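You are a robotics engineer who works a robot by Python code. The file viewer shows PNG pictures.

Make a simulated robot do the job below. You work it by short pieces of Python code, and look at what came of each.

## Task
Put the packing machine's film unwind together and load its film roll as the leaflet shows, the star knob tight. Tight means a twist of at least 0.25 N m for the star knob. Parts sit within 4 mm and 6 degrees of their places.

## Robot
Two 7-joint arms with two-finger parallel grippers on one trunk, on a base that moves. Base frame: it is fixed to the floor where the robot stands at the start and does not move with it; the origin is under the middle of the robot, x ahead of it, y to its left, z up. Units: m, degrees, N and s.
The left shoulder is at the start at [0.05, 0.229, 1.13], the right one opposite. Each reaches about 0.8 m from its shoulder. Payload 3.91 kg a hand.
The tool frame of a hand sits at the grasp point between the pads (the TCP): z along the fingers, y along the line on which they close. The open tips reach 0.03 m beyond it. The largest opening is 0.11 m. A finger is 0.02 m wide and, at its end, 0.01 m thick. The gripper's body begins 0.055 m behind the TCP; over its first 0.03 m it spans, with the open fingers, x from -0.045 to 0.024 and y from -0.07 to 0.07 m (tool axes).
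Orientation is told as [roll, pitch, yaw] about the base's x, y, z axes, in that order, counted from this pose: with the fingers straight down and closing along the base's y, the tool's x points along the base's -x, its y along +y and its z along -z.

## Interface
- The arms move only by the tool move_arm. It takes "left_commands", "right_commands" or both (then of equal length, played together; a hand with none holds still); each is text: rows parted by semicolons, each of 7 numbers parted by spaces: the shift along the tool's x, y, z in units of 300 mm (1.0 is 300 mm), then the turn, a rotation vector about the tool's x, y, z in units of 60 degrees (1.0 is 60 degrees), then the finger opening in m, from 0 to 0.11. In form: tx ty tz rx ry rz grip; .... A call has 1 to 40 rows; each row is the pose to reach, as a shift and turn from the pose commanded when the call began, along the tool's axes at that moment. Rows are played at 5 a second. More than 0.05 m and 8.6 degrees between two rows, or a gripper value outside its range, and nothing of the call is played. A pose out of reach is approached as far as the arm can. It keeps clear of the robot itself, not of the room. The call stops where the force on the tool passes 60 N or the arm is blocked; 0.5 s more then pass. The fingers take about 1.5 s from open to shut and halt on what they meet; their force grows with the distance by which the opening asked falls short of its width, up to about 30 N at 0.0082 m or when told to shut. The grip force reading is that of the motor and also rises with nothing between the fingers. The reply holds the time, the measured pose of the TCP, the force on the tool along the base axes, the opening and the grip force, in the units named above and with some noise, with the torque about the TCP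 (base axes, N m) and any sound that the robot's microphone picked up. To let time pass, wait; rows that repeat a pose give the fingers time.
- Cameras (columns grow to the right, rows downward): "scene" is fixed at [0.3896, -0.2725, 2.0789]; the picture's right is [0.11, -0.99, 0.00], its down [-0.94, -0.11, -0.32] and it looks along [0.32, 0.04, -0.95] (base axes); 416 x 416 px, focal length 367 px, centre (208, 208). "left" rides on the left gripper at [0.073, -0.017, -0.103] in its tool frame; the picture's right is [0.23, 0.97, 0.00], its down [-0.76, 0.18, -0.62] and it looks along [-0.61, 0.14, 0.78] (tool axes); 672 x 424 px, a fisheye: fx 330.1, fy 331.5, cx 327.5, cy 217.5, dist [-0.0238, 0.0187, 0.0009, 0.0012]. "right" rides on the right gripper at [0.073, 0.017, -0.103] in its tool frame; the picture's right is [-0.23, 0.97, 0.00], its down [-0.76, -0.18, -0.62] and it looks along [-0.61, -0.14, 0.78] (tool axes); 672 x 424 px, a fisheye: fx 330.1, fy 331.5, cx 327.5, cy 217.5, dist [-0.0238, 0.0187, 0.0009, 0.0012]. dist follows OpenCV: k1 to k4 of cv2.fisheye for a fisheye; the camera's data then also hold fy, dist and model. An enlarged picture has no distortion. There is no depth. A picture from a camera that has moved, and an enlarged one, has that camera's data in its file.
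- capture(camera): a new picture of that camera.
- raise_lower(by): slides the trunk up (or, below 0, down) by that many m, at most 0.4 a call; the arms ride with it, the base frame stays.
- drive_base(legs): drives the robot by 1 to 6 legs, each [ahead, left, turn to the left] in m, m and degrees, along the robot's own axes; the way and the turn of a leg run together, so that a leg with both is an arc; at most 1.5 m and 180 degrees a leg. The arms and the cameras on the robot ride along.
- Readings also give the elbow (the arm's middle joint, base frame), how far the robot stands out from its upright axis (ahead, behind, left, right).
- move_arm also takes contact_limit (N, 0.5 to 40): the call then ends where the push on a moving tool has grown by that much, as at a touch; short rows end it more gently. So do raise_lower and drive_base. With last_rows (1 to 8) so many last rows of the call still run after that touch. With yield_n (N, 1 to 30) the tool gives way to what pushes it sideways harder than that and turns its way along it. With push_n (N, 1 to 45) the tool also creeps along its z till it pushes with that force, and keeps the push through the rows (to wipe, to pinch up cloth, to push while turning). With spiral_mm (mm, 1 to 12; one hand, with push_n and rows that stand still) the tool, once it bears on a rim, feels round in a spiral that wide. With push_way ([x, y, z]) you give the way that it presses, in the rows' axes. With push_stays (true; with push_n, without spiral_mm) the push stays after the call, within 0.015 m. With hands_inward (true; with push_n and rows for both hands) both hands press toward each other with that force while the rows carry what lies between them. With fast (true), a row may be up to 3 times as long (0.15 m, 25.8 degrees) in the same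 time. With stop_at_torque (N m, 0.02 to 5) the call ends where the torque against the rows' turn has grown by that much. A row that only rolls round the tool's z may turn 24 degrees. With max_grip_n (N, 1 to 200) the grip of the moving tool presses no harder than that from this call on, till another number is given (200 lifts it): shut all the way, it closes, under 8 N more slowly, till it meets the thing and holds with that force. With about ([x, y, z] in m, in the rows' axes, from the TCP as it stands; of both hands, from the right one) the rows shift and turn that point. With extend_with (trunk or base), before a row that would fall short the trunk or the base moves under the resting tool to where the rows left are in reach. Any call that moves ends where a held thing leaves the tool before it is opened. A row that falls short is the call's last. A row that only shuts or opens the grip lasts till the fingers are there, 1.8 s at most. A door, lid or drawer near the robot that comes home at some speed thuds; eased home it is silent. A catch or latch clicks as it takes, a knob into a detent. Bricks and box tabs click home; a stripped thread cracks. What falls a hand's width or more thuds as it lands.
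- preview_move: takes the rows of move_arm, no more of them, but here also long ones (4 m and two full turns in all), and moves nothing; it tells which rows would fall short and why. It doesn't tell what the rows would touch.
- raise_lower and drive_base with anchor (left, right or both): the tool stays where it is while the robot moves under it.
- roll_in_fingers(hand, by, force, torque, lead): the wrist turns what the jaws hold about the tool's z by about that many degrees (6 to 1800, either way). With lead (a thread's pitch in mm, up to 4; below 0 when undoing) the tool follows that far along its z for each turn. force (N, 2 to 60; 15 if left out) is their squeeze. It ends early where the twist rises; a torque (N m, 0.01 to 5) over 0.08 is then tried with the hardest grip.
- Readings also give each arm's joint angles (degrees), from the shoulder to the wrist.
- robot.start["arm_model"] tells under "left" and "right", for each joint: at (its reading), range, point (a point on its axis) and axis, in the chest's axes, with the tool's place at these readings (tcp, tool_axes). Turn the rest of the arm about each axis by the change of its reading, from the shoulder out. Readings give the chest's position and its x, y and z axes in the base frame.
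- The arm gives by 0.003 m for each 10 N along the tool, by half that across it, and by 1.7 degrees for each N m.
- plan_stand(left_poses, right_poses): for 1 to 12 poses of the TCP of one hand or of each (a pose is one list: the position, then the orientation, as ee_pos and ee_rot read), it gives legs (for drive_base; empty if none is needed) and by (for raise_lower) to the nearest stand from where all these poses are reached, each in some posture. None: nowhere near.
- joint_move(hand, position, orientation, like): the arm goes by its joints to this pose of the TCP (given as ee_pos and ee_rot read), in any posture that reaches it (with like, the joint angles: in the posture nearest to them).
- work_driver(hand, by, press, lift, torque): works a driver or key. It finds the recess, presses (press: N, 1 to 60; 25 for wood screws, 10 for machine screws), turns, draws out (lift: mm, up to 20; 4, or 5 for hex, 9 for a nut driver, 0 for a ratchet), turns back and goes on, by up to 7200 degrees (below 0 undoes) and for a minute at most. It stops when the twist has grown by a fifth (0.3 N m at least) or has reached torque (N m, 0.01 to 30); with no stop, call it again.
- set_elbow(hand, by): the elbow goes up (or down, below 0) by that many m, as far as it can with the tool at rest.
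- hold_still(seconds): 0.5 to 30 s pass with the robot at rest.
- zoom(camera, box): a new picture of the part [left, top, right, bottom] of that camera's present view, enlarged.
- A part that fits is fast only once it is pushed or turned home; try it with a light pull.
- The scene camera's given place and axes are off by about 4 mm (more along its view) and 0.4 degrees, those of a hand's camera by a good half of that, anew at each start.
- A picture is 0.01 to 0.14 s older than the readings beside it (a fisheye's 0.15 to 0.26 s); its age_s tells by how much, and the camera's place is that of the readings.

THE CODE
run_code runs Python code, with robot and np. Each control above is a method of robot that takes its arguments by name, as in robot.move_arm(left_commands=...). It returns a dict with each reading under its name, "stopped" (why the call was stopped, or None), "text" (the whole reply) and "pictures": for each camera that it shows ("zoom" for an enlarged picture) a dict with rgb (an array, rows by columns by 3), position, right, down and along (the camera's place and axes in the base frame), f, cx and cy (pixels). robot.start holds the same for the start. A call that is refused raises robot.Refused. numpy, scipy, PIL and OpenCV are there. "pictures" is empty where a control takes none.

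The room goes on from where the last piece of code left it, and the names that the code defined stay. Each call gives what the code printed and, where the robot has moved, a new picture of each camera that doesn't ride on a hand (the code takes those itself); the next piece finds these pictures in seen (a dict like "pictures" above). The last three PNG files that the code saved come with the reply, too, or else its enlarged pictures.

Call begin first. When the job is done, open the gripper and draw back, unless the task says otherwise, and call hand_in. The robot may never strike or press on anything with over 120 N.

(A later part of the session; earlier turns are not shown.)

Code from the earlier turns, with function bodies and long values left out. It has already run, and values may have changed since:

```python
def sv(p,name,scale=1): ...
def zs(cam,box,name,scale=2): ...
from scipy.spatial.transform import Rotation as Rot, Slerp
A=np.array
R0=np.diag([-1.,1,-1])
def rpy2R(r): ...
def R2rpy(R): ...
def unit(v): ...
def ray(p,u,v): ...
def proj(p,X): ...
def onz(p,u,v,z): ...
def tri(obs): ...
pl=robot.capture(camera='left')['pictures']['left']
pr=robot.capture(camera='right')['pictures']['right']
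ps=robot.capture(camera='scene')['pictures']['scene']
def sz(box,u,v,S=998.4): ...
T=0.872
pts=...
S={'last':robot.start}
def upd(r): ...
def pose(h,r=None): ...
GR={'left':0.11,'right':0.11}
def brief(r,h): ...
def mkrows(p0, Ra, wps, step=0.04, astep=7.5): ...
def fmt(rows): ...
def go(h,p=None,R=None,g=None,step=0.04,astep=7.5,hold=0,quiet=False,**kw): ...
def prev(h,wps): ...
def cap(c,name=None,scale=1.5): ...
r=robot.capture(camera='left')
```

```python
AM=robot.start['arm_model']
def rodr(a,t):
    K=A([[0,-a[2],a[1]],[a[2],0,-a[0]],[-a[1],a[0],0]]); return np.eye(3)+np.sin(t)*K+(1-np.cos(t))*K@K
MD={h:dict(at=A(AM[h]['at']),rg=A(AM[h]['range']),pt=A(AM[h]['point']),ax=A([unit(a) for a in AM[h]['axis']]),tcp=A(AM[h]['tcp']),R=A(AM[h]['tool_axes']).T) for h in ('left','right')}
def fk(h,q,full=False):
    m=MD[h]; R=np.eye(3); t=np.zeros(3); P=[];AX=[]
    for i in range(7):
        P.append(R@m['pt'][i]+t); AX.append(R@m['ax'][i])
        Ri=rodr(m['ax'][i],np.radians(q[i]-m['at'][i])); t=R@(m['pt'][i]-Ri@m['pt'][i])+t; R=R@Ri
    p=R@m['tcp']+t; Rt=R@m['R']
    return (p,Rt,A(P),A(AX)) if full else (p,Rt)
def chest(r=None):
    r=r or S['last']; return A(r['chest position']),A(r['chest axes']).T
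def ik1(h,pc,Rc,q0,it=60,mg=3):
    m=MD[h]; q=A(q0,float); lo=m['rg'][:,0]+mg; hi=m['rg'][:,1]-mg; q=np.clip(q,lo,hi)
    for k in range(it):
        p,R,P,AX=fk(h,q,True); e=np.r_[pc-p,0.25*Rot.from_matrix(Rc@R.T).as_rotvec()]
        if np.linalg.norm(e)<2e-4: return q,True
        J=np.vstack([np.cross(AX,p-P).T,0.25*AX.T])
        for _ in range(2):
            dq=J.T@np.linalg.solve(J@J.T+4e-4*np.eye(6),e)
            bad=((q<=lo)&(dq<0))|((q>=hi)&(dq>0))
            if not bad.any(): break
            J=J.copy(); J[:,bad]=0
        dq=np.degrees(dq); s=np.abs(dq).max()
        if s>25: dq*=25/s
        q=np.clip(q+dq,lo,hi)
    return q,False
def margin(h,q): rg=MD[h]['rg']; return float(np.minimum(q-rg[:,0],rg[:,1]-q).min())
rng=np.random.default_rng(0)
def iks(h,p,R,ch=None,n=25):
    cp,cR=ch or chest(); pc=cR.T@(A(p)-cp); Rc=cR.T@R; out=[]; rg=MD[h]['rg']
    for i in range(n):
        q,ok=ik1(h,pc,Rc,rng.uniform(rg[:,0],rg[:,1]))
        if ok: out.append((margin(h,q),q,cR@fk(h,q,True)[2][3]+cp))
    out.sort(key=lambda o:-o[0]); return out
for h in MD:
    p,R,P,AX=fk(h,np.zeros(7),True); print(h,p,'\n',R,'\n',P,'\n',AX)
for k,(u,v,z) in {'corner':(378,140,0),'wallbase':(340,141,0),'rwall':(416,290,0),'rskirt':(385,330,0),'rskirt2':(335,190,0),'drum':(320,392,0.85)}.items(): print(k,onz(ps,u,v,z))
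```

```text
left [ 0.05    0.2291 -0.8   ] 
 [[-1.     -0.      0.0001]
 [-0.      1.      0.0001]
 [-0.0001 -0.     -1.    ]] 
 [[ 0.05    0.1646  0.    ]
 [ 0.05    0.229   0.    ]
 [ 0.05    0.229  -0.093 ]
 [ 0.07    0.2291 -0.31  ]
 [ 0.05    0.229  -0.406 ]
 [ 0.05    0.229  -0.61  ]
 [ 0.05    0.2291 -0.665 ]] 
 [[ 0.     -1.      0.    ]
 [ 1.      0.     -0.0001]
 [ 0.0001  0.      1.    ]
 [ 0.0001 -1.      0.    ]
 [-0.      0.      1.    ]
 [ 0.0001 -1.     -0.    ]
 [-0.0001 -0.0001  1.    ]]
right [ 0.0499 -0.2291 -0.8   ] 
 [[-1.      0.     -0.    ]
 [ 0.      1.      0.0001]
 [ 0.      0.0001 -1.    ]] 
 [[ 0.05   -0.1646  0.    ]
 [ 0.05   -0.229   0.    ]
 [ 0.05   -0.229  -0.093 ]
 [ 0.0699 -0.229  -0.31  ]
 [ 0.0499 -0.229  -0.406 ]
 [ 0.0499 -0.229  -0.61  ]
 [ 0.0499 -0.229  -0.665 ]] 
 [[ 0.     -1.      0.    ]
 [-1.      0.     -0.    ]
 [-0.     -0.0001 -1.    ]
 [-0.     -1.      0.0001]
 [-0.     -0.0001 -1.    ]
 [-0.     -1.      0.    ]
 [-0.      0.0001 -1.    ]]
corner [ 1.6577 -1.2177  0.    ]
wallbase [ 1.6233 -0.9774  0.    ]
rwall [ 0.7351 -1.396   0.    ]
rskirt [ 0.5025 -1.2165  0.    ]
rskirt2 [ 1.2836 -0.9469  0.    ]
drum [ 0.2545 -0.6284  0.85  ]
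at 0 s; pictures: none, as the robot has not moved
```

```python
YAW=9.25
def Rz(a): return Rot.from_euler('z',a,degrees=True).as_matrix()
n=Rz(YAW)[:,0]; l=Rz(YAW)[:,1]; Z=A([0,0,1.])
P0=A([0.9347,-0.1906,0.88])
def onplane(p,u,v,P,N):
    o,d=ray(p,u,v); return o+d*((P-o)@N)/(d@N)
b1=[160,105,235,180]; b2=[240,105,340,205]
for k,(u,v) in {'topL':(200,101.5),'topR':(355,96),'s1':sz(b1,776,100),'s2':sz(b1,850,510),'s3':sz(b2,231,455),'main':sz(b2,483,143),'pin1':sz(b2,572,437),'pin2':sz(b2,739,430)}.items():
    X=onplane(ps,u,v,P0,n); print(k,X,(X-P0)@l)
print(onplane(ps,13,125,A([0.93,0,0]),n), onplane(ps,13,125,A([0.85,0,0]),n))
print(tri([(pr,921/1.5,449/1.5),(ps,13,124.5)]))
```

```text
topL [ 0.9347 -0.1904  1.2836] 0.00024903242692055153
topR [ 0.9984 -0.5818  1.2795] -0.39631265973781427
s1 [ 0.9423 -0.2375  1.2307] -0.047509342603401464
s2 [ 0.9459 -0.2591  1.0593] -0.06939883044661638
s3 [ 0.967  -0.3887  0.9985] -0.2007486841278335
main [ 0.9742 -0.4329  1.1821] -0.24548630694701368
pin1 [ 0.985  -0.4992  1.0007] -0.3126205015849839
pin2 [ 0.9938 -0.5536  1.0004] -0.3677403315370325
[0.8753 0.3358 1.1714] [0.8089 0.2526 1.2956]
(array([0.8945, 0.356 , 1.1398]), [1.6, 1.6])
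at 0 s; pictures: none, as the robot has not moved
```

```python
r=upd(robot.raise_lower(by=0.14)); brief(r,'right'); print(r['chest position'],r['trunk travel left (down, up)'],r['stands out'])
pz=zs('right',[0,0,424,424],'a.png',1.5); print(pz['rgb'].shape)
pr2=cap('right','b.png'); pl2=cap('left','c.png')
```

```text
[2.3] right pos[0.3785, -0.1729, 1.4632] rot[0.0, 0.0, -0.1] F[0.3, -0.8, 0.3] M[-0.01, 0.0, -0.02] gap0.1102 gf0.1 q[151.1, 28.7, -109.7, 74.9, -41.2, 115.1, -132.0] el[0.1915, -0.3598, 1.5097] stop=None
[0.0011, 0.0002, 1.2696] [-0.49, 0.013] [0.529, 0.295, 0.34, 0.433]
(672, 672, 3)
at 2 s; pictures: scene, a.png, b.png, c.png
```

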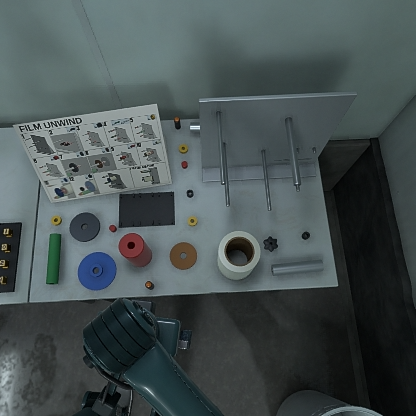

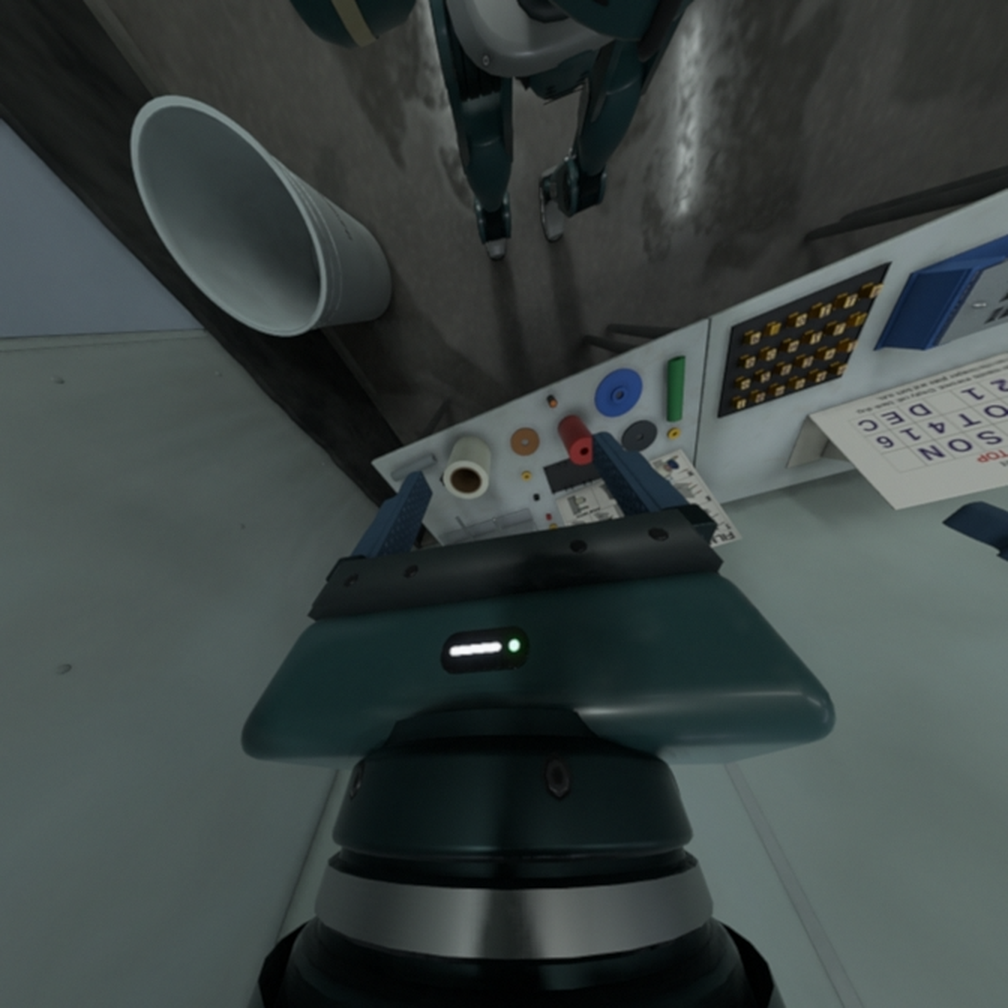

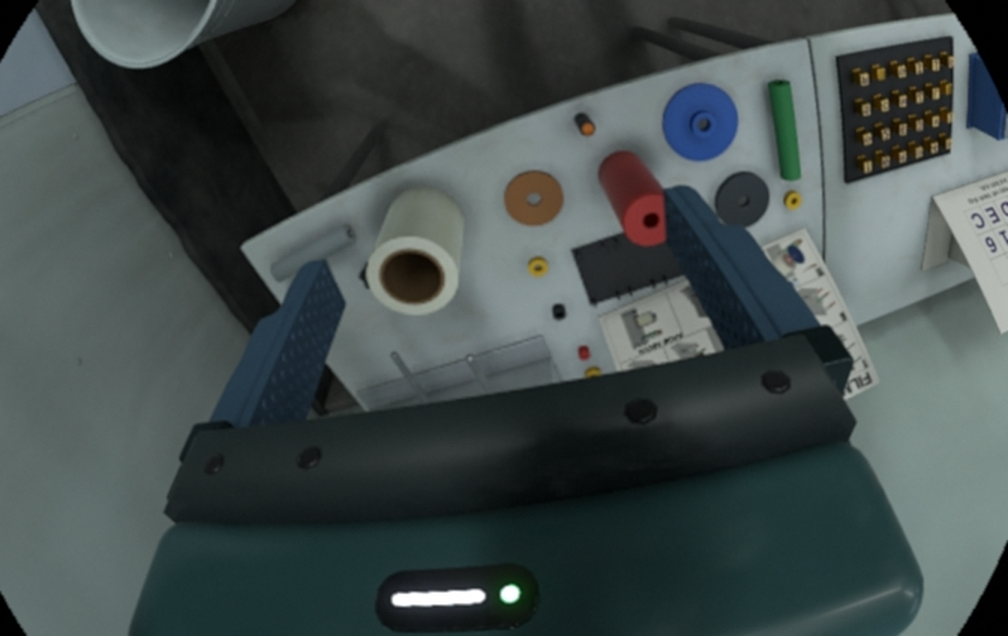

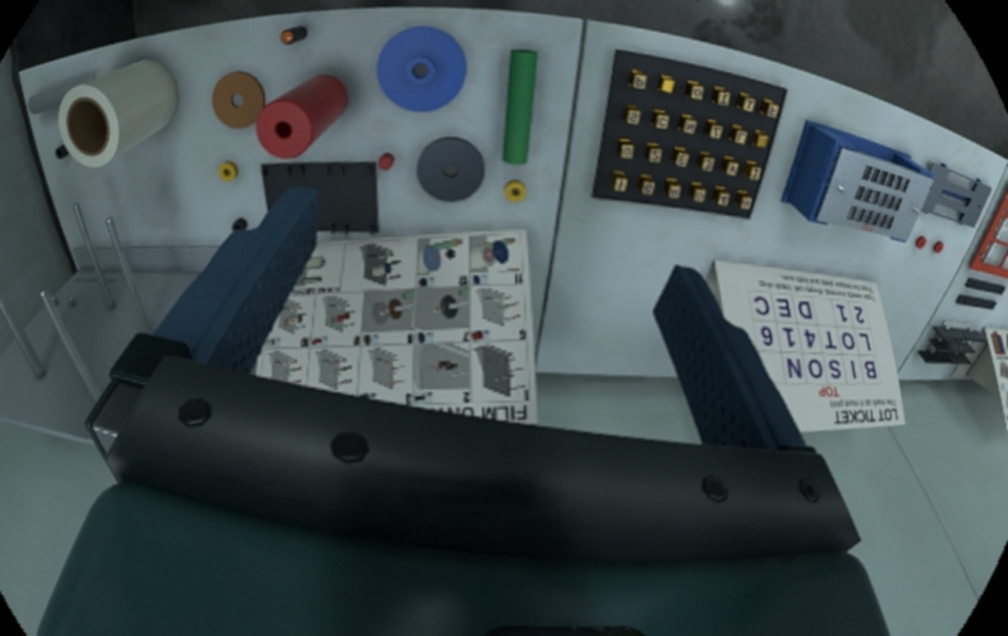

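```python
for uv in [(390,285),(375,245),(370,320)]: print('base',onz(pz,uv[0]/1.5,uv[1]/1.5,0))
for z in (0.75,0.8,0.85):
    print(z,[onz(pz,u/1.5,v/1.5,z)[:2] for u,v in [(325,270),(175,97),(133,150),(285,335),(270,160),(190,275)]], [onz(ps,u,v,z)[:2] for u,v in [(320,390),(279,412),(380,412)]])
for uv in [(497,258),(556,241),(585,340),(610,330),(448,398)]: print('foot/leg',onz(pz,uv[0]/1.5,uv[1]/1.5,0.02))
for z in (0.85,0.95,1.05): print('pelvis',onz(pz,520/1.5,76/1.5,z),onz(pz,550/1.5,100/1.5,z))
```

```text
base [ 0.0639 -0.6692  0.    ]
base [-0.0722 -0.6659  0.    ]
base [ 0.162  -0.8417  0.    ]
0.75 [array([ 0.1186, -0.5658]), array([-0.1443, -0.6793]), array([-0.1191, -0.8236]), array([ 0.2061, -0.766 ]), array([-0.0462, -0.5646]), array([ 0.0494, -0.9002])] [array([ 0.2495, -0.6572]), array([ 0.1703, -0.5272]), array([ 0.2069, -0.8501])]
0.8 [array([ 0.1301, -0.5407]), array([-0.1167, -0.6472]), array([-0.093 , -0.7827]), array([ 0.2123, -0.7286]), array([-0.0246, -0.5395]), array([ 0.0651, -0.8546])] [array([ 0.2547, -0.6428]), array([ 0.1786, -0.5176]), array([ 0.2138, -0.8283])]
0.85 [array([ 0.1416, -0.5156]), array([-0.0891, -0.6152]), array([-0.067 , -0.7418]), array([ 0.2184, -0.6912]), array([-0.003 , -0.5145]), array([ 0.0809, -0.809 ])] [array([ 0.26  , -0.6283]), array([ 0.1868, -0.5081]), array([ 0.2207, -0.8066])]
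foot/leg [ 0.0967 -0.1373  0.02  ]
foot/leg [0.1054 0.1312 0.02  ]
foot/leg [0.5053 0.2503 0.02  ]
foot/leg [0.491 0.38  0.02 ]
foot/leg [ 0.6137 -0.5811  0.02  ]
pelvis [ 0.0219 -0.0622  0.85  ] [ 0.0534 -0.018   0.85  ]
pelvis [ 0.0616 -0.0753  0.95  ] [ 0.0887 -0.0373  0.95  ]
pelvis [ 0.1014 -0.0884  1.05  ] [ 0.1241 -0.0566  1.05  ]
at 2 s; pictures: none, as the robot has not moved
```

```python
def base(): return A(S['last']['robot x, y, heading'])
def drive_to(x,y,hd,**kw):
    b=base(); d=Rz(-b[2])@A([x-b[0],y-b[1],0]); legs=[]
    if np.hypot(d[0],d[1])>0.004: legs.append([float(d[0]),float(d[1]),0.0])
    if abs(hd-b[2])>0.7: legs.append([0.0,0.0,float(hd-b[2])])
    r=upd(robot.drive_base(legs=legs,**kw)); print('base',r['robot x, y, heading'],r['stopped'],r['stands out'],r['chest position']); brief(r,'right'); return r
drive_to(0.2,-0.12,9.2)
D=[];C=[]
for i in range(8):
    r=upd(robot.hold_still(seconds=0.5)); p=robot.capture(camera='right')['pictures']['right']
    print(r['right_ee_pos'],r['right_ee_rot'],r['chest position'],r['robot x, y, heading'],r['right_ft_force'],p['position'],p['along'])
```

```text
base [0.194, -0.1209, 9.2] None [0.529, 0.295, 0.34, 0.432] [0.1964, -0.1184, 1.2699]
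[5.0] right pos[0.5986, -0.2258, 1.4637] rot[0.1, 0.0, 9.5] F[0.4, -0.5, 0.7] M[-0.02, -0.01, 0.02] gap0.1102 gf0.1 q[151.2, 28.6, -109.7, 74.8, -41.1, 115.1, -132.0] el[0.4433, -0.4428, 1.5134] stop=None
[0.5988, -0.226, 1.4636] [0.1, 0.0, 9.5] [0.1966, -0.1186, 1.2699] [0.194, -0.1209, 9.2] [-0.3, 1.0, 0.1] [ 0.5243 -0.2207  1.5662] [ 0.6219 -0.0382 -0.7822]
[0.5989, -0.2261, 1.4636] [0.1, 0.0, 9.5] [0.1966, -0.1187, 1.2699] [0.194, -0.1209, 9.2] [0.4, -0.1, 0.2] [ 0.5244 -0.2208  1.5662] [ 0.6218 -0.0382 -0.7823]
[0.5989, -0.2261, 1.4636] [0.1, 0.0, 9.5] [0.1966, -0.1187, 1.2699] [0.194, -0.1209, 9.2] [1.3, -1.2, -0.1] [ 0.5244 -0.2208  1.5662] [ 0.6218 -0.0382 -0.7823]
[0.5989, -0.2261, 1.4636] [0.1, 0.0, 9.5] [0.1966, -0.1187, 1.2699] [0.194, -0.1209, 9.2] [0.3, 0.4, -0.2] [ 0.5244 -0.2208  1.5662] [ 0.6218 -0.0382 -0.7822]
[0.5989, -0.2261, 1.4636] [0.1, 0.0, 9.5] [0.1966, -0.1187, 1.2699] [0.194, -0.1209, 9.2] [0.2, 0.1, -0.6] [ 0.5244 -0.2208  1.5662] [ 0.6218 -0.0382 -0.7823]
[0.5989, -0.2261, 1.4636] [0.1, 0.0, 9.5] [0.1966, -0.1187, 1.2699] [0.194, -0.1209, 9.2] [0.0, 0.6, 0.0] [ 0.5244 -0.2208  1.5662] [ 0.6218 -0.0382 -0.7822]
[0.5989, -0.2261, 1.4636] [0.1, 0.0, 9.5] [0.1966, -0.1187, 1.2699] [0.194, -0.1209, 9.2] [0.3, 0.3, 0.1] [ 0.5244 -0.2208  1.5662] [ 0.6218 -0.0382 -0.7822]
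[0.5989, -0.2261, 1.4636] [0.1, 0.0, 9.5] [0.1966, -0.1187, 1.2699] [0.194, -0.1209, 9.2] [-0.5, 0.3, 0.1] [ 0.5244 -0.2208  1.5662] [ 0.6218 -0.0382 -0.7822]
at 9 s; pictures: scene
```

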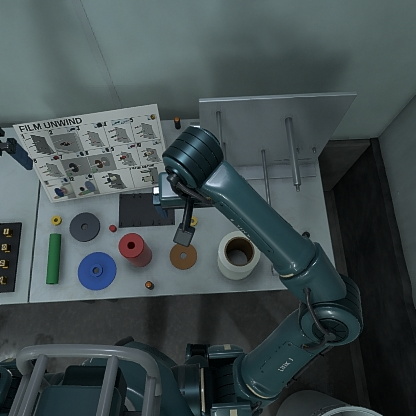

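```python
def Rt(z,xhint):
    z=unit(z); x=A(xhint,float); x=unit(x-(x@z)*z); return np.c_[x,np.cross(z,x),z]
def dirv(az,el): return A([np.cos(np.radians(az))*np.cos(np.radians(el)),np.sin(np.radians(az))*np.cos(np.radians(el)),np.sin(np.radians(el))])
print(pose('left'),S['last']['left_joint angles'])
for R in [Rt(dirv(-35,-25),Z),Rt(dirv(-35,-60),-dirv(-35,0))]:
    p=A([0.88,0.08,1.38]); print(R2rpy(R))
    for o in iks('left',p,R)[:5]: print(round(o[0],1),o[1].round(),o[2])
    prev('left',[(p,R)])
```

```text
(array([0.6411, 0.1571, 1.4747]), array([[-0.986 , -0.1668,  0.0017],
       [-0.1668,  0.986 ,  0.0003],
       [-0.0017, -0.    , -1.    ]])) [147.2, 9.9, -140.0, 39.9, 149.5, -115.2, 17.8]
[ -0.  65. 145.]
45.2 [105.  22. -80.  51. -72.  48. -18.] [0.4708 0.26   1.3505]
42.2 [ 97.  19. -59.  51. -90.  57. -16.] [0.4845 0.2491 1.316 ]
36.1 [ 118.   21. -111.   51.  -38.   38.  -28.] [0.4526 0.2518 1.4042]
22.2 [  84.   -1.   -4.   51. -138.   79.  -27.] [0.5151 0.161  1.26  ]
13.7 [ 127.   16. -133.   51.   -6.   34.  -43.] [0.443  0.2283 1.4387]
left hand would fall short: row 1, 2, 3, 4 (row 1: joint 3, 6 at its end (1 is at the shoulder); short by 0.017 m and 9.0 degrees; another posture of the arm reaches the last pose; with extend_with the robot looks for a place from which the rows are in reach)
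[  0. -30. -35.]
left hand would fall short: row 2, 3 (row 2: joint 4 at its end (1 is at the shoulder); short by 0.041 m and 8.0 degrees; no clear posture reaches the last pose from here; it does with the base 0.1 m ahead and 0.0 to the left; it does with the tool turned by [3.0, -28.0, 11.0] degrees about the base axes; with extend_with the robot looks for a place from which the rows are in reach)
at 9 s; pictures: scene
```

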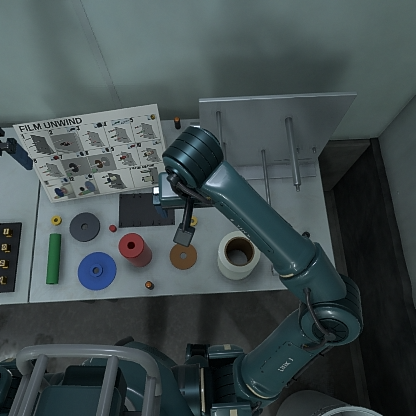

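```python
def jm(h,p,R,like=None):
    kw={} if like is None else {'like':[float(x) for x in like]}
    r=upd(robot.joint_move(hand=h,position=[float(x) for x in p],orientation=[float(x) for x in R2rpy(R)],**kw)); brief(r,h); return r
R=Rt(dirv(-35,-25),Z)
jm('left',[0.88,0.08,1.42],R,[105,22,-80,51,-72,48,-18])
pa=cap('left','a.png')
```

```text
[13.9] left pos[0.8798, 0.0799, 1.4202] rot[0.0, 65.0, 145.0] F[-0.4, -0.4, 0.5] M[-0.01, -0.02, -0.02] gap0.1101 gf0.1 q[119.7, 17.4, -108.1, 42.3, -37.6, 45.1, -28.9] el[0.4565, 0.2328, 1.4137] stop=None
at 14 s; pictures: scene, a.png
```

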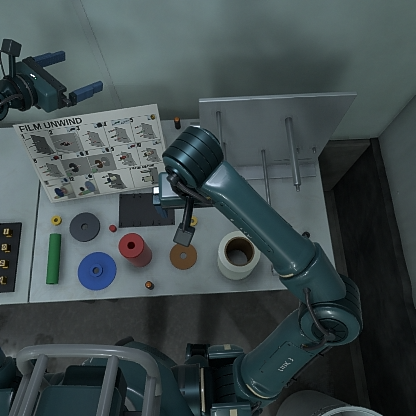

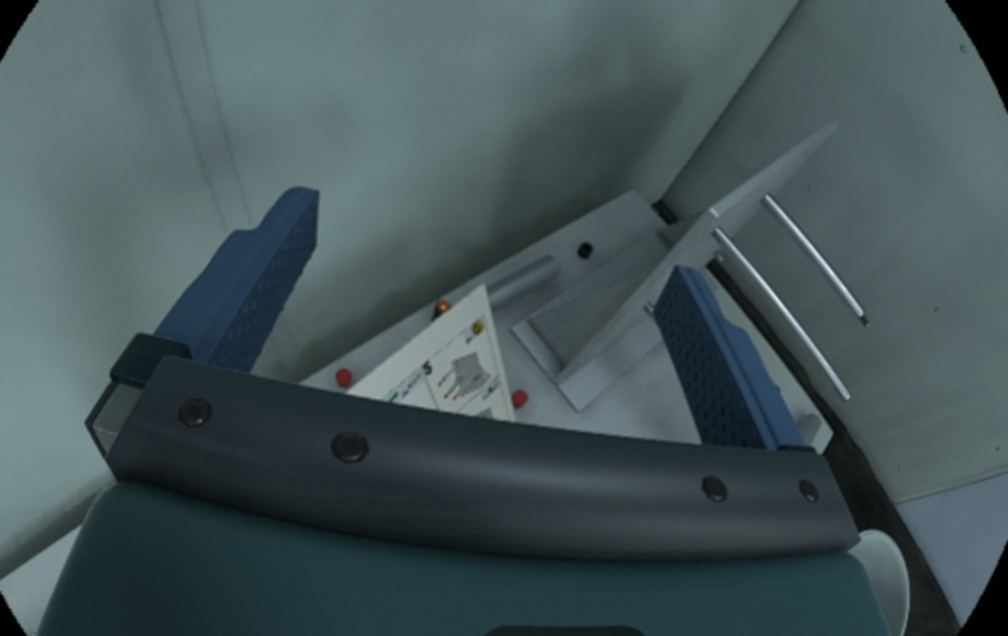

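```python
def tf(X): X=A(X); return A([(X-P0)@n,(X-P0)@l,X[2]])
def ft(a,b,z): X=P0+a*n+b*l; X[2]=z; return X
for k,(u,v,z) in {'sp3':(585,250,T+.01),'cap3':(344,378,T+.01),'cap2':(520,399,T+.01),'gray2R':(553,266,T+.016),'footBL':(511,329,T+.008),'footFL':(577,410,T+.008),'footBR':(671,223,T+.008),'tabBR':(632,190,T),'sens2top':(442,307,T+0.05)}.items():
    X=onz(pa,u/1.5,v/1.5,z); print(k,X,tf(X))
print('leafTR',tri([(pa,485/1.5,285/1.5),(ps,157,104)]))
for k,(u,v,z) in pts.items(): print(k,tf(onz(ps,u,v,z)))
pa1=zs('left',[310,110,460,260],'a.png',1.5)
pa2=zs('left',[190,170,340,320],'b.png',1.5)
```

```text
sp3 [ 1.1121 -0.3713  0.882 ] [ 0.146  -0.2069  0.882 ]
cap3 [1.0673 0.0812 0.882 ] [0.1746 0.2469 0.882 ]
cap2 [ 0.9359 -0.1293  0.882 ] [0.011  0.0604 0.882 ]
gray2R [ 1.1033 -0.2931  0.888 ] [ 0.1499 -0.1283  0.888 ]
footBL [ 1.0365 -0.1736  0.88  ] [0.1032 0.0004 0.88  ]
footFL [ 0.883  -0.1991  0.88  ] [-0.0524 -0.0001  0.88  ]
footBR [ 1.1026 -0.595   0.88  ] [ 0.1007 -0.4261  0.88  ]
tabBR [ 1.2035 -0.5703  0.872 ] [ 0.2043 -0.418   0.872 ]
sens2top [ 1.0933 -0.0801  0.922 ] [0.1743 0.0835 0.922 ]
leafTR (array([ 1.0055, -0.0503,  1.1453]), [0.9, 0.9])
green [-0.2999  0.4992  0.887 ]
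blue [-0.3476  0.3596  0.877 ]
dark [-0.1977  0.4056  0.882 ]
y1 [-0.1688  0.5047  0.884 ]
cap1 [-0.2058  0.311   0.882 ]
core [-0.303   0.2189  1.032 ]
sens1 [-0.4053  0.1859  0.912 ]
brown [-0.3092  0.0768  0.872 ]
y2 [-0.1943  0.0421  0.882 ]
sp1 [-0.094   0.0473  0.882 ]
cap2 [0.0158 0.0634 0.882 ]
y3 [0.0798 0.0652 0.882 ]
sens2 [0.1779 0.0837 0.872 ]
roll [-0.3359 -0.0935  1.032 ]
knob [-0.2888 -0.2128  0.892 ]
sp2 [-0.2651 -0.3359  0.882 ]
gray1 [-0.3679 -0.2915  0.887 ]
gray2end [0.1645 0.0367 0.887 ]
footL [-0.0521  0.0012  0.88  ]
footR [-0.0544 -0.4003  0.88  ]
plateBL [-0.    0.    0.88]
plateBR [ 0.    -0.403  0.88 ]
tabFL [-0.435   0.5795  0.872 ]
tabFR [-0.4416 -0.461   0.872 ]
tabB [0.2085 0.0944 0.872 ]
tabBR [ 0.0248 -0.4248  0.872 ]
leafBL [-0.1021  0.5322  0.872 ]
leafBR [-0.0512  0.1102  0.872 ]
rackA [-0.0838  0.2966  0.872 ]
rackB [-0.1991  0.1025  0.872 ]
at 14 s; pictures: a.png, b.png
```

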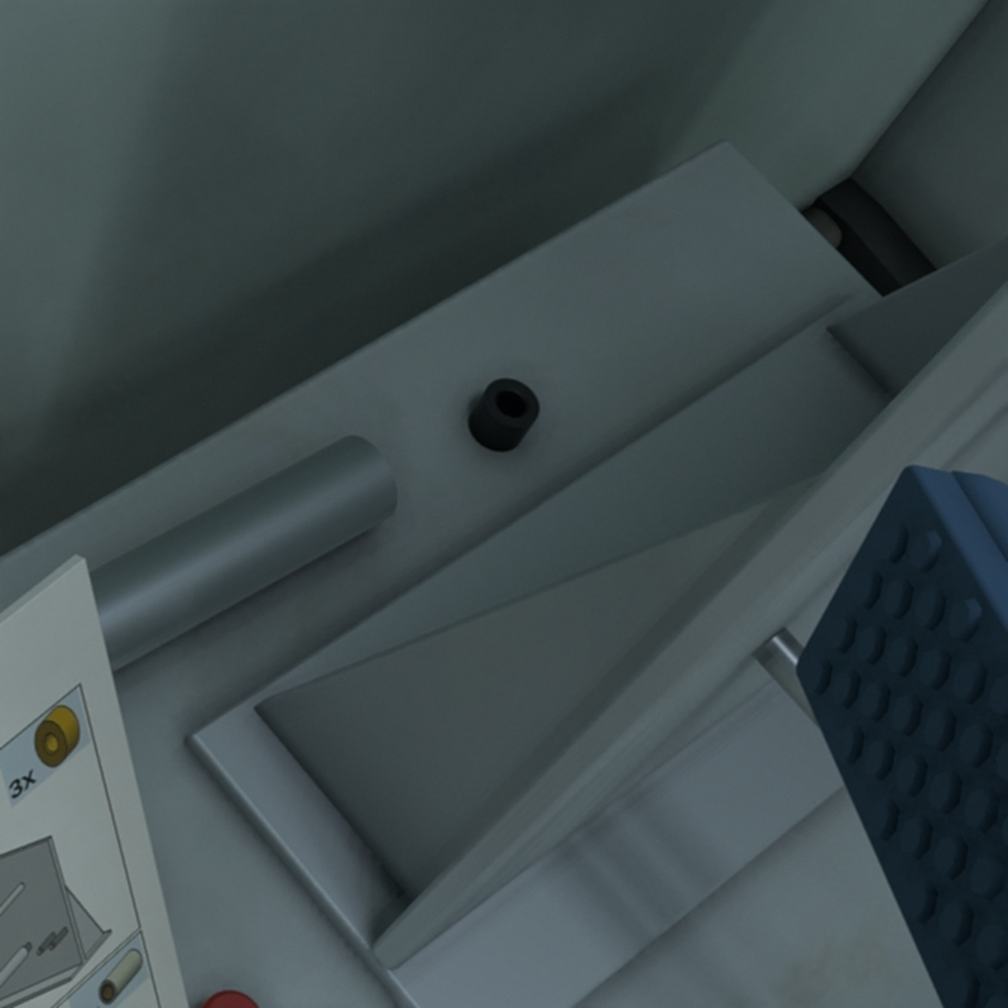

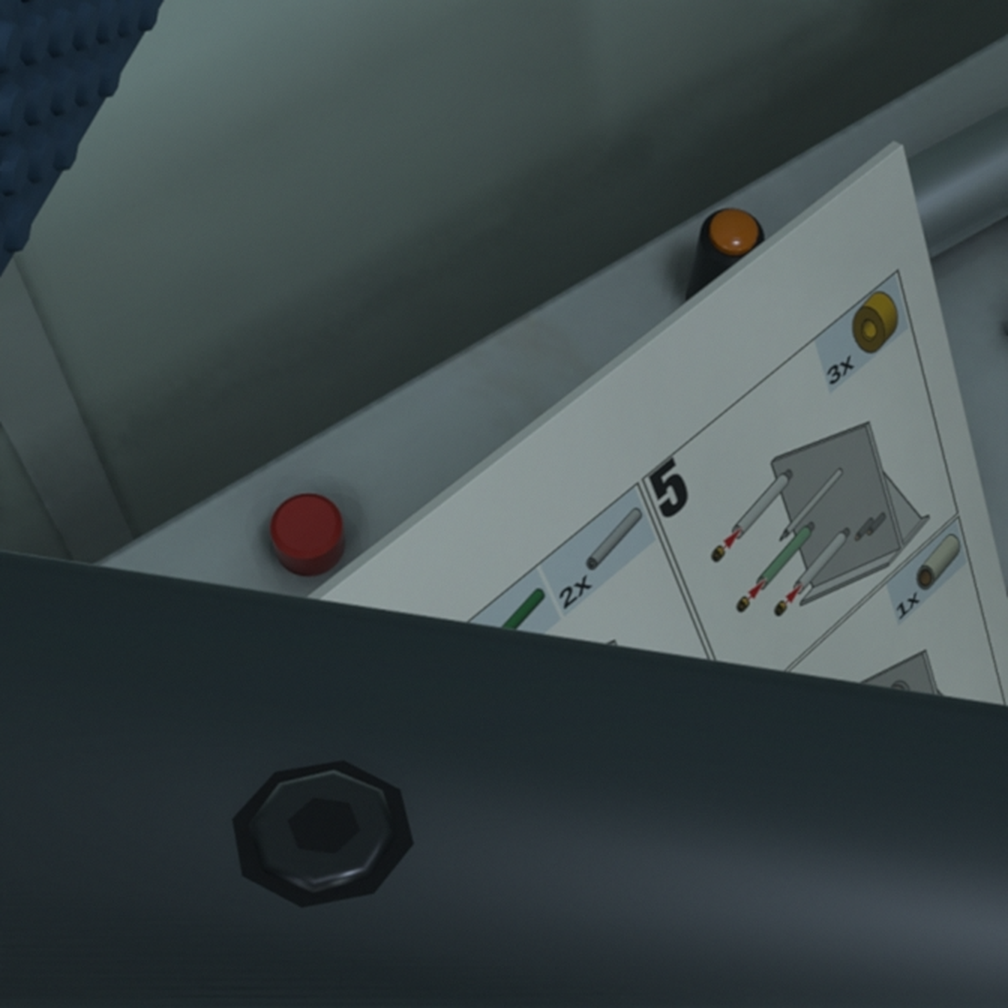

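```python
sp3=A([1.112,-0.371,0.895])
for h in ('right','left'):
    for R in (Rt(-Z,-n),Rt(dirv(99,-35),Z),Rt(dirv(-81,-35),Z)):
        print(h,R2rpy(R),robot.plan_stand(**{h+'_poses':[list(sp3)+list(R2rpy(R))]})['text'].replace('\n',' '))
R=Rt(dirv(-60,-25),Z); p=A([0.55,-0.72,1.45])
o=iks('right',p,R)
for x in o[:5]: print(round(x[0],1),x[1].round(),x[2])
jm('right',p,R,o[0][1])
pb=cap('right','a.png')
pb1=zs('right',[100,0,560,300],'b.png',1.5)
```

```text
right [0.   0.   9.25] legs: [[0.075, -0.3, 0.0], [0.0, 0.0, 60.0]] by: -0.3
right [  0.  55. -81.] legs: None by: None
right [ 0. 55. 99.] legs: [[0.075, -0.15, 0.0], [0.0, 0.0, 60.0]] by: -0.3
left [0.   0.   9.25] legs: [[0.075, -0.3, 0.0], [0.0, 0.0, -90.0]] by: -0.2
left [  0.  55. -81.] legs: None by: None
left [ 0. 55. 99.] legs: [[0.075, -0.225, 0.0], [0.0, 0.0, -60.0]] by: -0.3
30.7 [103.  11.  45. 107. -65. -84. 132.] [ 0.5809 -0.3587  1.352 ]
30.6 [107.   8.  48. 107. -69. -80. 131.] [ 0.5764 -0.3434  1.3689]
20.3 [121.  -3.  61. 107. -80. -63. 125.] [ 0.5413 -0.2961  1.4359]
19.0 [123.  -4.  63. 107. -82. -60. 125.] [ 0.533  -0.2904  1.4467]
15.3 [132.  -8.  71. 107.  92.  50. -56.] [ 0.501  -0.2765  1.4814]
Traceback (most recent call last):
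  File "code17", line 9, in <module>
    jm('right',p,R,o[0][1])
    ~~^^^^^^^^^^^^^^^^^^^^^
  File "code15", line 4, in jm
    r=upd(robot.joint_move(hand=h,position=[float(x) for x in p],orientation=[float(x) for x in R2rpy(R)],**kw)); brief(r,h); return r
          ~~~~~~~~~~~~~~~~^^^^^^^^^^^^^^^^^^^^^^^^^^^^^^^^^^^^^^^^^^^^^^^^^^^^^^^^^^^^^^^^^^^^^^^^^^^^^^^^^^^^^
Refused: it found no way there; nothing moved
at 14 s; pictures: scene
```

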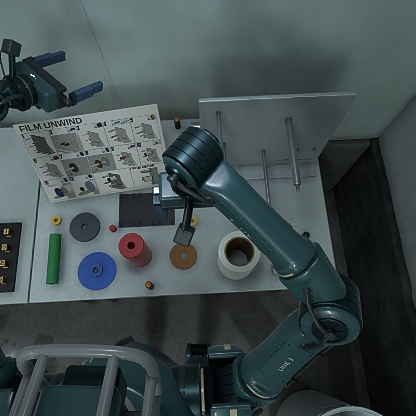

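```python
R=Rt(dirv(-45,-30),Z); p=A([0.68,-0.78,1.45])
o=iks('right',p,R,n=40)
for x in o[:12]: print(round(x[0],1),x[1].round(),x[2])
print(S['last']['right_joint angles'])
prev('right',[(p,R)])
```

```text
38.4 [  15.  107.   18.   74. -118.   77.   33.] [ 0.3245 -0.6285  1.366 ]
37.5 [120.  15.  65.  74. 106.  68. -45.] [ 0.5462 -0.3888  1.4244]
35.5 [116.  17.  60.  74. -68. -72. 136.] [ 0.5552 -0.3979  1.4043]
35.4 [115.  17.  59.  74. -67. -73. 137.] [ 0.5556 -0.3985  1.4031]
34.0 [  19.  113.    5.   74. -110.   71.   36.] [ 0.3085 -0.6207  1.3916]
33.2 [136.  10.  85.  74.  85.  51. -47.] [ 0.4985 -0.3755  1.4887]
29.8 [106.  23.  48.  74. -54. -82. 142.] [ 0.5654 -0.427   1.3593]
29.1 [  19.  118.   -2.   74.   76.  -66. -142.] [ 0.2989 -0.6117  1.4121]
28.2 [ -27.   98.   75.   74. -133.   87.   26.] [ 0.3644 -0.6313  1.3221]
27.1 [ 143.   10.   92.   74. -105.  -44.  134.] [ 0.4746 -0.3786  1.5093]
27.0 [ -38.   98.   89.   74. -135.   88.   25.] [ 0.3704 -0.6305  1.317 ]
25.3 [ 125.   82.  -71.   74. -138.   90.   23.] [ 0.3795 -0.6287  1.3098]
[151.2, 28.5, -109.7, 74.6, -41.1, 115.3, -132.1]
right hand would fall short: row 2, 3, 4, 5, 6, 7 (row 2: joint 6, 7 at its end (1 is at the shoulder); short by 0.071 m and 17.0 degrees; another posture of the arm reaches the last pose; with extend_with the robot looks for a place from which the rows are in reach)
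at 14 s; pictures: scene
```

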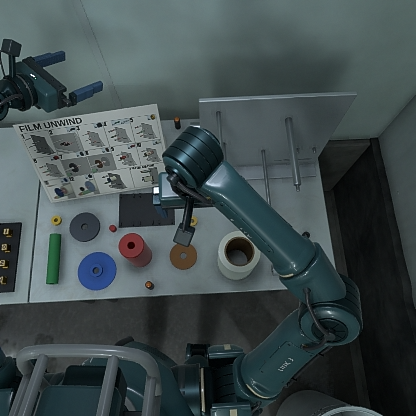

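```python
def fkw(h,q):
    cp,cR=chest(); p,R,P,AX=fk(h,A(q,float),True); return cR@p+cp,cR@R,(cR@P.T).T+cp
def ikn(h,p,R,q0,ch=None):
    cp,cR=ch or chest(); return ik1(h,cR.T@(A(p)-cp),cR.T@R,q0)
R=Rt(dirv(-15,-35),Z); p=A([0.78,-0.60,1.45])
q,ok=ikn('right',p,R,[120,50,-90,55,-60,60,-30]); print(q,ok)
try: jm('right',p,R,q)
except robot.Refused as e: print(e)
pb=cap('right','a.png')
```

```text
[ 146.7253   70.1353 -108.2995   76.3018 -105.277    79.1539   24.31  ] True
it found no way there; nothing moved
at 14 s; pictures: scene, a.png
```

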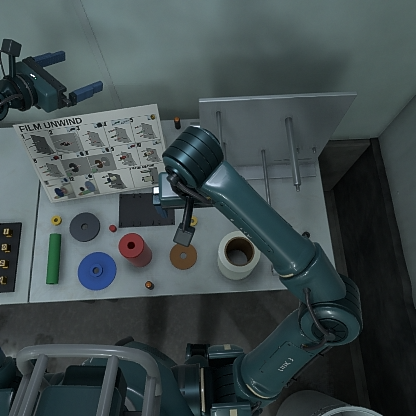

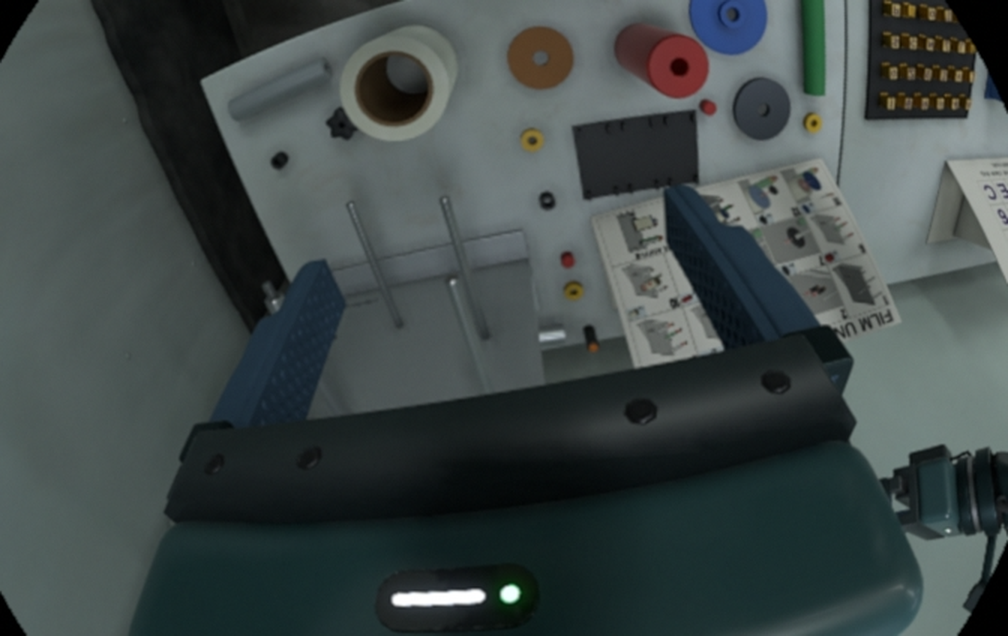

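```python
def qnow(h): return A(S['last'][h+'_joint angles'],float)
def jpath(h,q1,N=10,q0=None):
    q0=qnow(h) if q0 is None else q0
    return [fkw(h,q0+(A(q1)-q0)*t) for t in np.linspace(0,1,N+1)[1:]]
q1=A([120,45,-95,55,-60,60,-20.])
for p_,R_,P in jpath('right',q1): print(p_,tf(p_),R_[:,2],P[3])
print()
for p_,R_,P in jpath('right',q): print(p_,R_[:,2],P[3])
```

```text
[ 0.6256 -0.2206  1.4598] [-0.3099  0.0201  1.4598] [ 0.0376  0.1186 -0.9922] [ 0.4554 -0.4486  1.5013]
[ 0.655  -0.217   1.4561] [-0.2804  0.0189  1.4561] [ 0.0811  0.2295 -0.9699] [ 0.4663 -0.4547  1.4897]
[ 0.6852 -0.2163  1.4531] [-0.2504  0.0147  1.4531] [ 0.1312  0.3302 -0.9348] [ 0.4762 -0.4608  1.4775]
[ 0.7161 -0.2189  1.4503] [-0.2203  0.0072  1.4503] [ 0.1883  0.4179 -0.8888] [ 0.4851 -0.467   1.4649]
[ 0.7475 -0.2253  1.4473] [-0.1903 -0.0041  1.4473] [ 0.2521  0.4903 -0.8343] [ 0.493  -0.4733  1.4518]
[ 0.7791 -0.2356  1.4438] [-0.1609 -0.0194  1.4438] [ 0.3222  0.5457 -0.7736] [ 0.4998 -0.4796  1.4385]
[ 0.8103 -0.2501  1.4394] [-0.1324 -0.0388  1.4394] [ 0.3972  0.5827 -0.709 ] [ 0.5056 -0.4859  1.425 ]
[ 0.8407 -0.269   1.4338] [-0.1054 -0.0623  1.4338] [ 0.4757  0.6006 -0.6427] [ 0.5103 -0.4923  1.4114]
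[ 0.8697 -0.2921  1.4268] [-0.0805 -0.0898  1.4268] [ 0.5557  0.599  -0.5765] [ 0.5139 -0.4987  1.3978]
[ 0.8967 -0.3194  1.4183] [-0.0582 -0.121   1.4183] [ 0.635   0.5785 -0.512 ] [ 0.5164 -0.5051  1.3842]

[ 0.6262 -0.2508  1.4654] [ 0.1032  0.0519 -0.9933] [ 0.4439 -0.4629  1.5023]
[ 0.6544 -0.2786  1.4665] [ 0.2083  0.0872 -0.9742] [ 0.4431 -0.4826  1.4911]
[ 0.6811 -0.3097  1.4676] [ 0.3121  0.1051 -0.9442] [ 0.4413 -0.5015  1.4788]
[ 0.7056 -0.3441  1.4683] [ 0.4119  0.105  -0.9052] [ 0.4386 -0.5196  1.4654]
[ 0.7274 -0.3816  1.4683] [ 0.5048  0.0874 -0.8588] [ 0.4348 -0.5367  1.4511]
[ 0.746  -0.4219  1.4673] [ 0.5883  0.053  -0.8069] [ 0.4301 -0.5528  1.4359]
[ 0.7609 -0.4645  1.4652] [ 0.6602  0.0036 -0.7511] [ 0.4243 -0.5679  1.42  ]
[ 0.7717 -0.5088  1.4616] [ 0.7187 -0.0588 -0.6928] [ 0.4176 -0.5817  1.4034]
[ 0.7781 -0.5542  1.4566] [ 0.7626 -0.1316 -0.6333] [ 0.41   -0.5943  1.3862]
[ 0.78 -0.6   1.45] [ 0.7913 -0.212  -0.5736] [ 0.4014 -0.6055  1.3686]
at 14 s; pictures: none, as the robot has not moved
```

```python
def gopath(h,wps,g=None,step=0.04,astep=7.5,hold=0,quiet=False,check=True,**kw):
    if g is not None: GR[h]=g
    p0,Ra=pose(h)
    allrows=mkrows(p0,Ra,[(w[0],w[1],GR[h]) for w in wps],step,astep)
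    if check:
        sub=allrows if len(allrows)<=40 else [allrows[int(i)] for i in np.linspace(0,len(allrows)-1,40)]
        t=robot.preview_move(**{h+'_commands':fmt(sub)})['text']
        if 'short' in t and 'no row' not in t: print('PREVIEW:',t); raise RuntimeError('short')
    absw=[(p0+Ra@A(r[:3])*0.3,Ra@Rot.from_rotvec(np.radians(A(r[3:6])*60)).as_matrix()) for r in allrows]
    absw+= [absw[-1]]*hold
    while absw:
        ch,absw=absw[:40],absw[40:]
        p0,Ra=pose(h)
        rows=[list(Ra.T@(p-p0)/0.3)+list(np.degrees(Rot.from_matrix(Ra.T@R).as_rotvec())/60)+[GR[h]] for p,R in ch]
        r=upd(robot.move_arm(**{h+'_commands':fmt(rows)},**kw))
        if r['stopped']: break
    if not quiet: brief(r,h)
    return r
wp=jpath('right',q)
prev('right',[(w[0],w[1]) for w in wp])
```

```text
right hand would fall short: row 17 (row 17: joint 6 at its end (1 is at the shoulder); short by 0.034 m and 244.0 degrees; another posture of the arm reaches the last pose; with extend_with the robot looks for a place from which the rows are in reach)
at 14 s; pictures: scene
```

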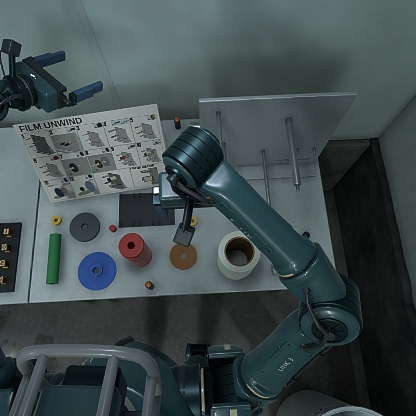

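```python
def unwrap(rows):
    out=[]; last=np.zeros(3)
    for r in rows:
        v=A(r[3:6])*60; a=np.linalg.norm(v)
        if a>1e-6:
            c=[v/a*(a+360*k) for k in (-1,0,1)]; v=min(c,key=lambda x:np.linalg.norm(x-last))
        last=v; out.append(list(r[:3])+list(v/60)+[r[6]])
    return out
def fmt(rows): return '; '.join(' '.join(f'{x:.5f}' for x in r) for r in unwrap(rows))
def gopath(h,wps,g=None,step=0.04,astep=7.5,hold=0,quiet=False,check=True,**kw):
    if g is not None: GR[h]=g
    p0,Ra=pose(h)
    allrows=mkrows(p0,Ra,[(w[0],w[1],GR[h]) for w in wps],step,astep)
    if check:
        sub=allrows if len(allrows)<=40 else [allrows[int(i)] for i in np.linspace(0,len(allrows)-1,40)]
        t=robot.preview_move(**{h+'_commands':fmt(sub)})['text']; S['prev']=t
        if 'would fall short' in t: print('PREVIEW:',t); raise RuntimeError('short')
    absw=[(p0+Ra@A(r[:3])*0.3,Ra@Rot.from_rotvec(np.radians(A(r[3:6])*60)).as_matrix()) for r in allrows]
    absw+= [absw[-1]]*hold
    while absw:
        p0,Ra=pose(h); rows=[]
        for p,R in absw[:40]:
            rv=np.degrees(Rot.from_matrix(Ra.T@R).as_rotvec())
            if np.linalg.norm(rv)>150 and rows: break
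            rows.append(list(Ra.T@(p-p0)/0.3)+list(rv/60)+[GR[h]])
        absw=absw[len(rows):]
        r=upd(robot.move_arm(**{h+'_commands':fmt(rows)},**kw))
        if r['stopped']: break
    if not quiet: brief(r,h)
    return r
gopath('right',wp); print(S['prev'])
pb=cap('right','a.png')
pb1=zs('right',[200,0,624,424],'b.png',1.5)
```

```text
[20.8] right pos[0.7817, -0.6011, 1.4499] rot[-0.2, 54.9, 164.7] F[-0.5, -0.3, -0.1] M[-0.03, 0.0, -0.01] gap0.1102 gf0.1 q[151.2, 69.4, -114.6, 76.2, -103.2, 77.6, 24.8] el[0.399, -0.6032, 1.3751] stop=None right joints allow a turn about the tool's z of: [140.0, -190.0]
every row is in reach
at 21 s; pictures: scene, a.png, b.png
```

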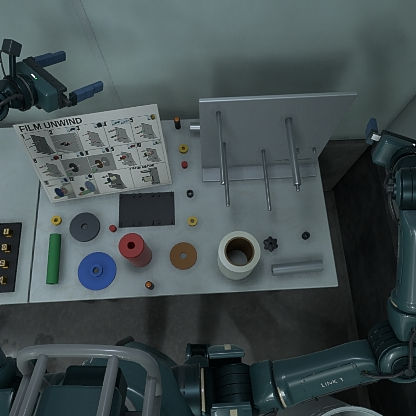

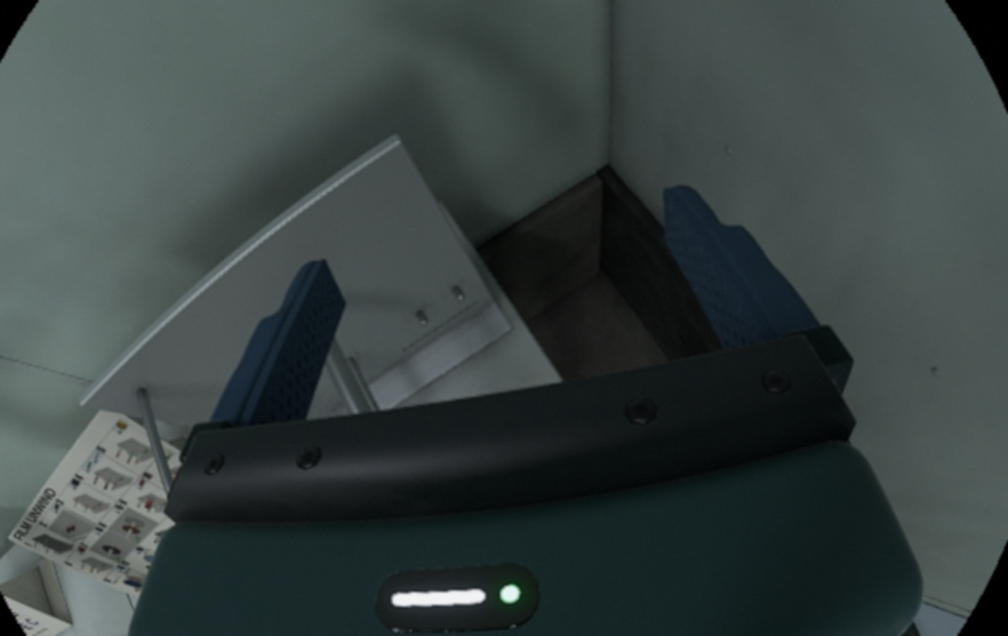

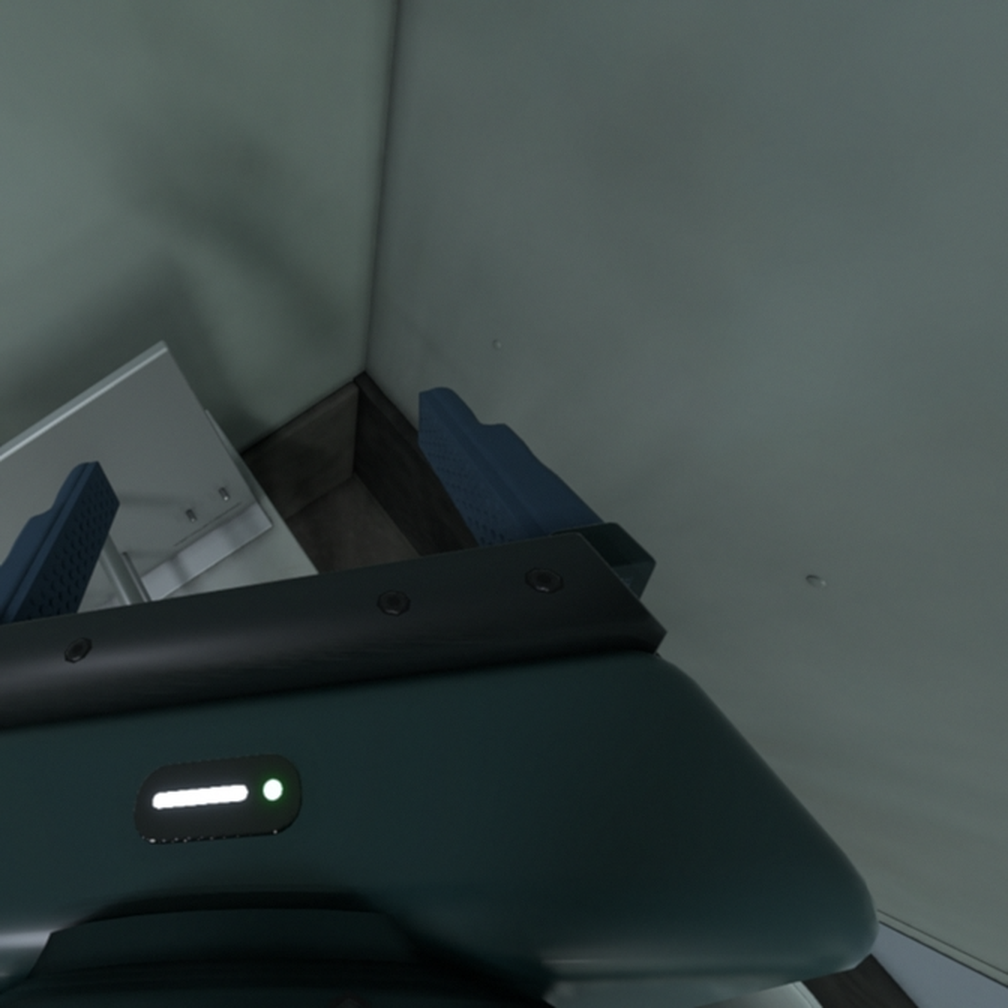

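```python
X=onz(pb,600/1.5,273/1.5,0); print('corner floor',X,tf(X))
X=onz(pb,667/1.5,358/1.5,0); print('r wall floor',X,tf(X))
X,e=tri([(pb,607/1.5,167/1.5),(ps,378,138)]); print('plinth top',X,tf(X),e)
X,e=tri([(pb,600/1.5,273/1.5),(ps,333,190)]); print('floor corner',X,tf(X),e)
for uv in [(318,335),(350,380),(200,165)]:
    X=onz(pz,uv[0]/1.5,uv[1]/1.5,0); print(X,tf(X))
R=Rt(dirv(-50,-75),dirv(-50,0)); 
gopath('right',[([0.62,-0.72,1.40],R)])
pc=cap('right','a.png')
pc1=zs('right',[124,0,548,424],'b.png',1.5)
```

```text
corner floor [ 1.2756 -0.9106  0.    ] [ 0.2207 -0.7655  0.    ]
r wall floor [ 0.9189 -0.9801  0.    ] [-0.1425 -0.7767  0.    ]
plinth top [ 1.2323 -0.8946  0.7113] [ 0.1806 -0.7427  0.7113] [0.9, 0.9]
floor corner [ 1.2156 -0.8808  0.164 ] [ 0.1663 -0.7263  0.164 ] [4.1, 4.1]
[ 0.1549 -1.1526  0.    ] [-0.9243 -0.8242  0.    ]
[ 0.3878 -1.1212  0.    ] [-0.6894 -0.8306  0.    ]
[-0.4237 -1.2198  0.    ] [-1.5062 -0.7975  0.    ]
PREVIEW: right hand would fall short: row 7 (row 7: joint 1, 6 at its end (1 is at the shoulder); short by 0.007 m and 2.0 degrees; another posture of the arm reaches the last pose; with extend_with the robot looks for a place from which the rows are in reach)
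Traceback (most recent call last):
  File "code23", line 9, in <module>
    gopath('right',[([0.62,-0.72,1.40],R)])
    ~~~~~~^^^^^^^^^^^^^^^^^^^^^^^^^^^^^^^^^
  File "code22", line 18, in gopath
    if 'would fall short' in t: print('PREVIEW:',t); raise RuntimeError('short')
                                                     ^^^^^^^^^^^^^^^^^^^^^^^^^^^
RuntimeError: short
at 21 s; pictures: scene
```

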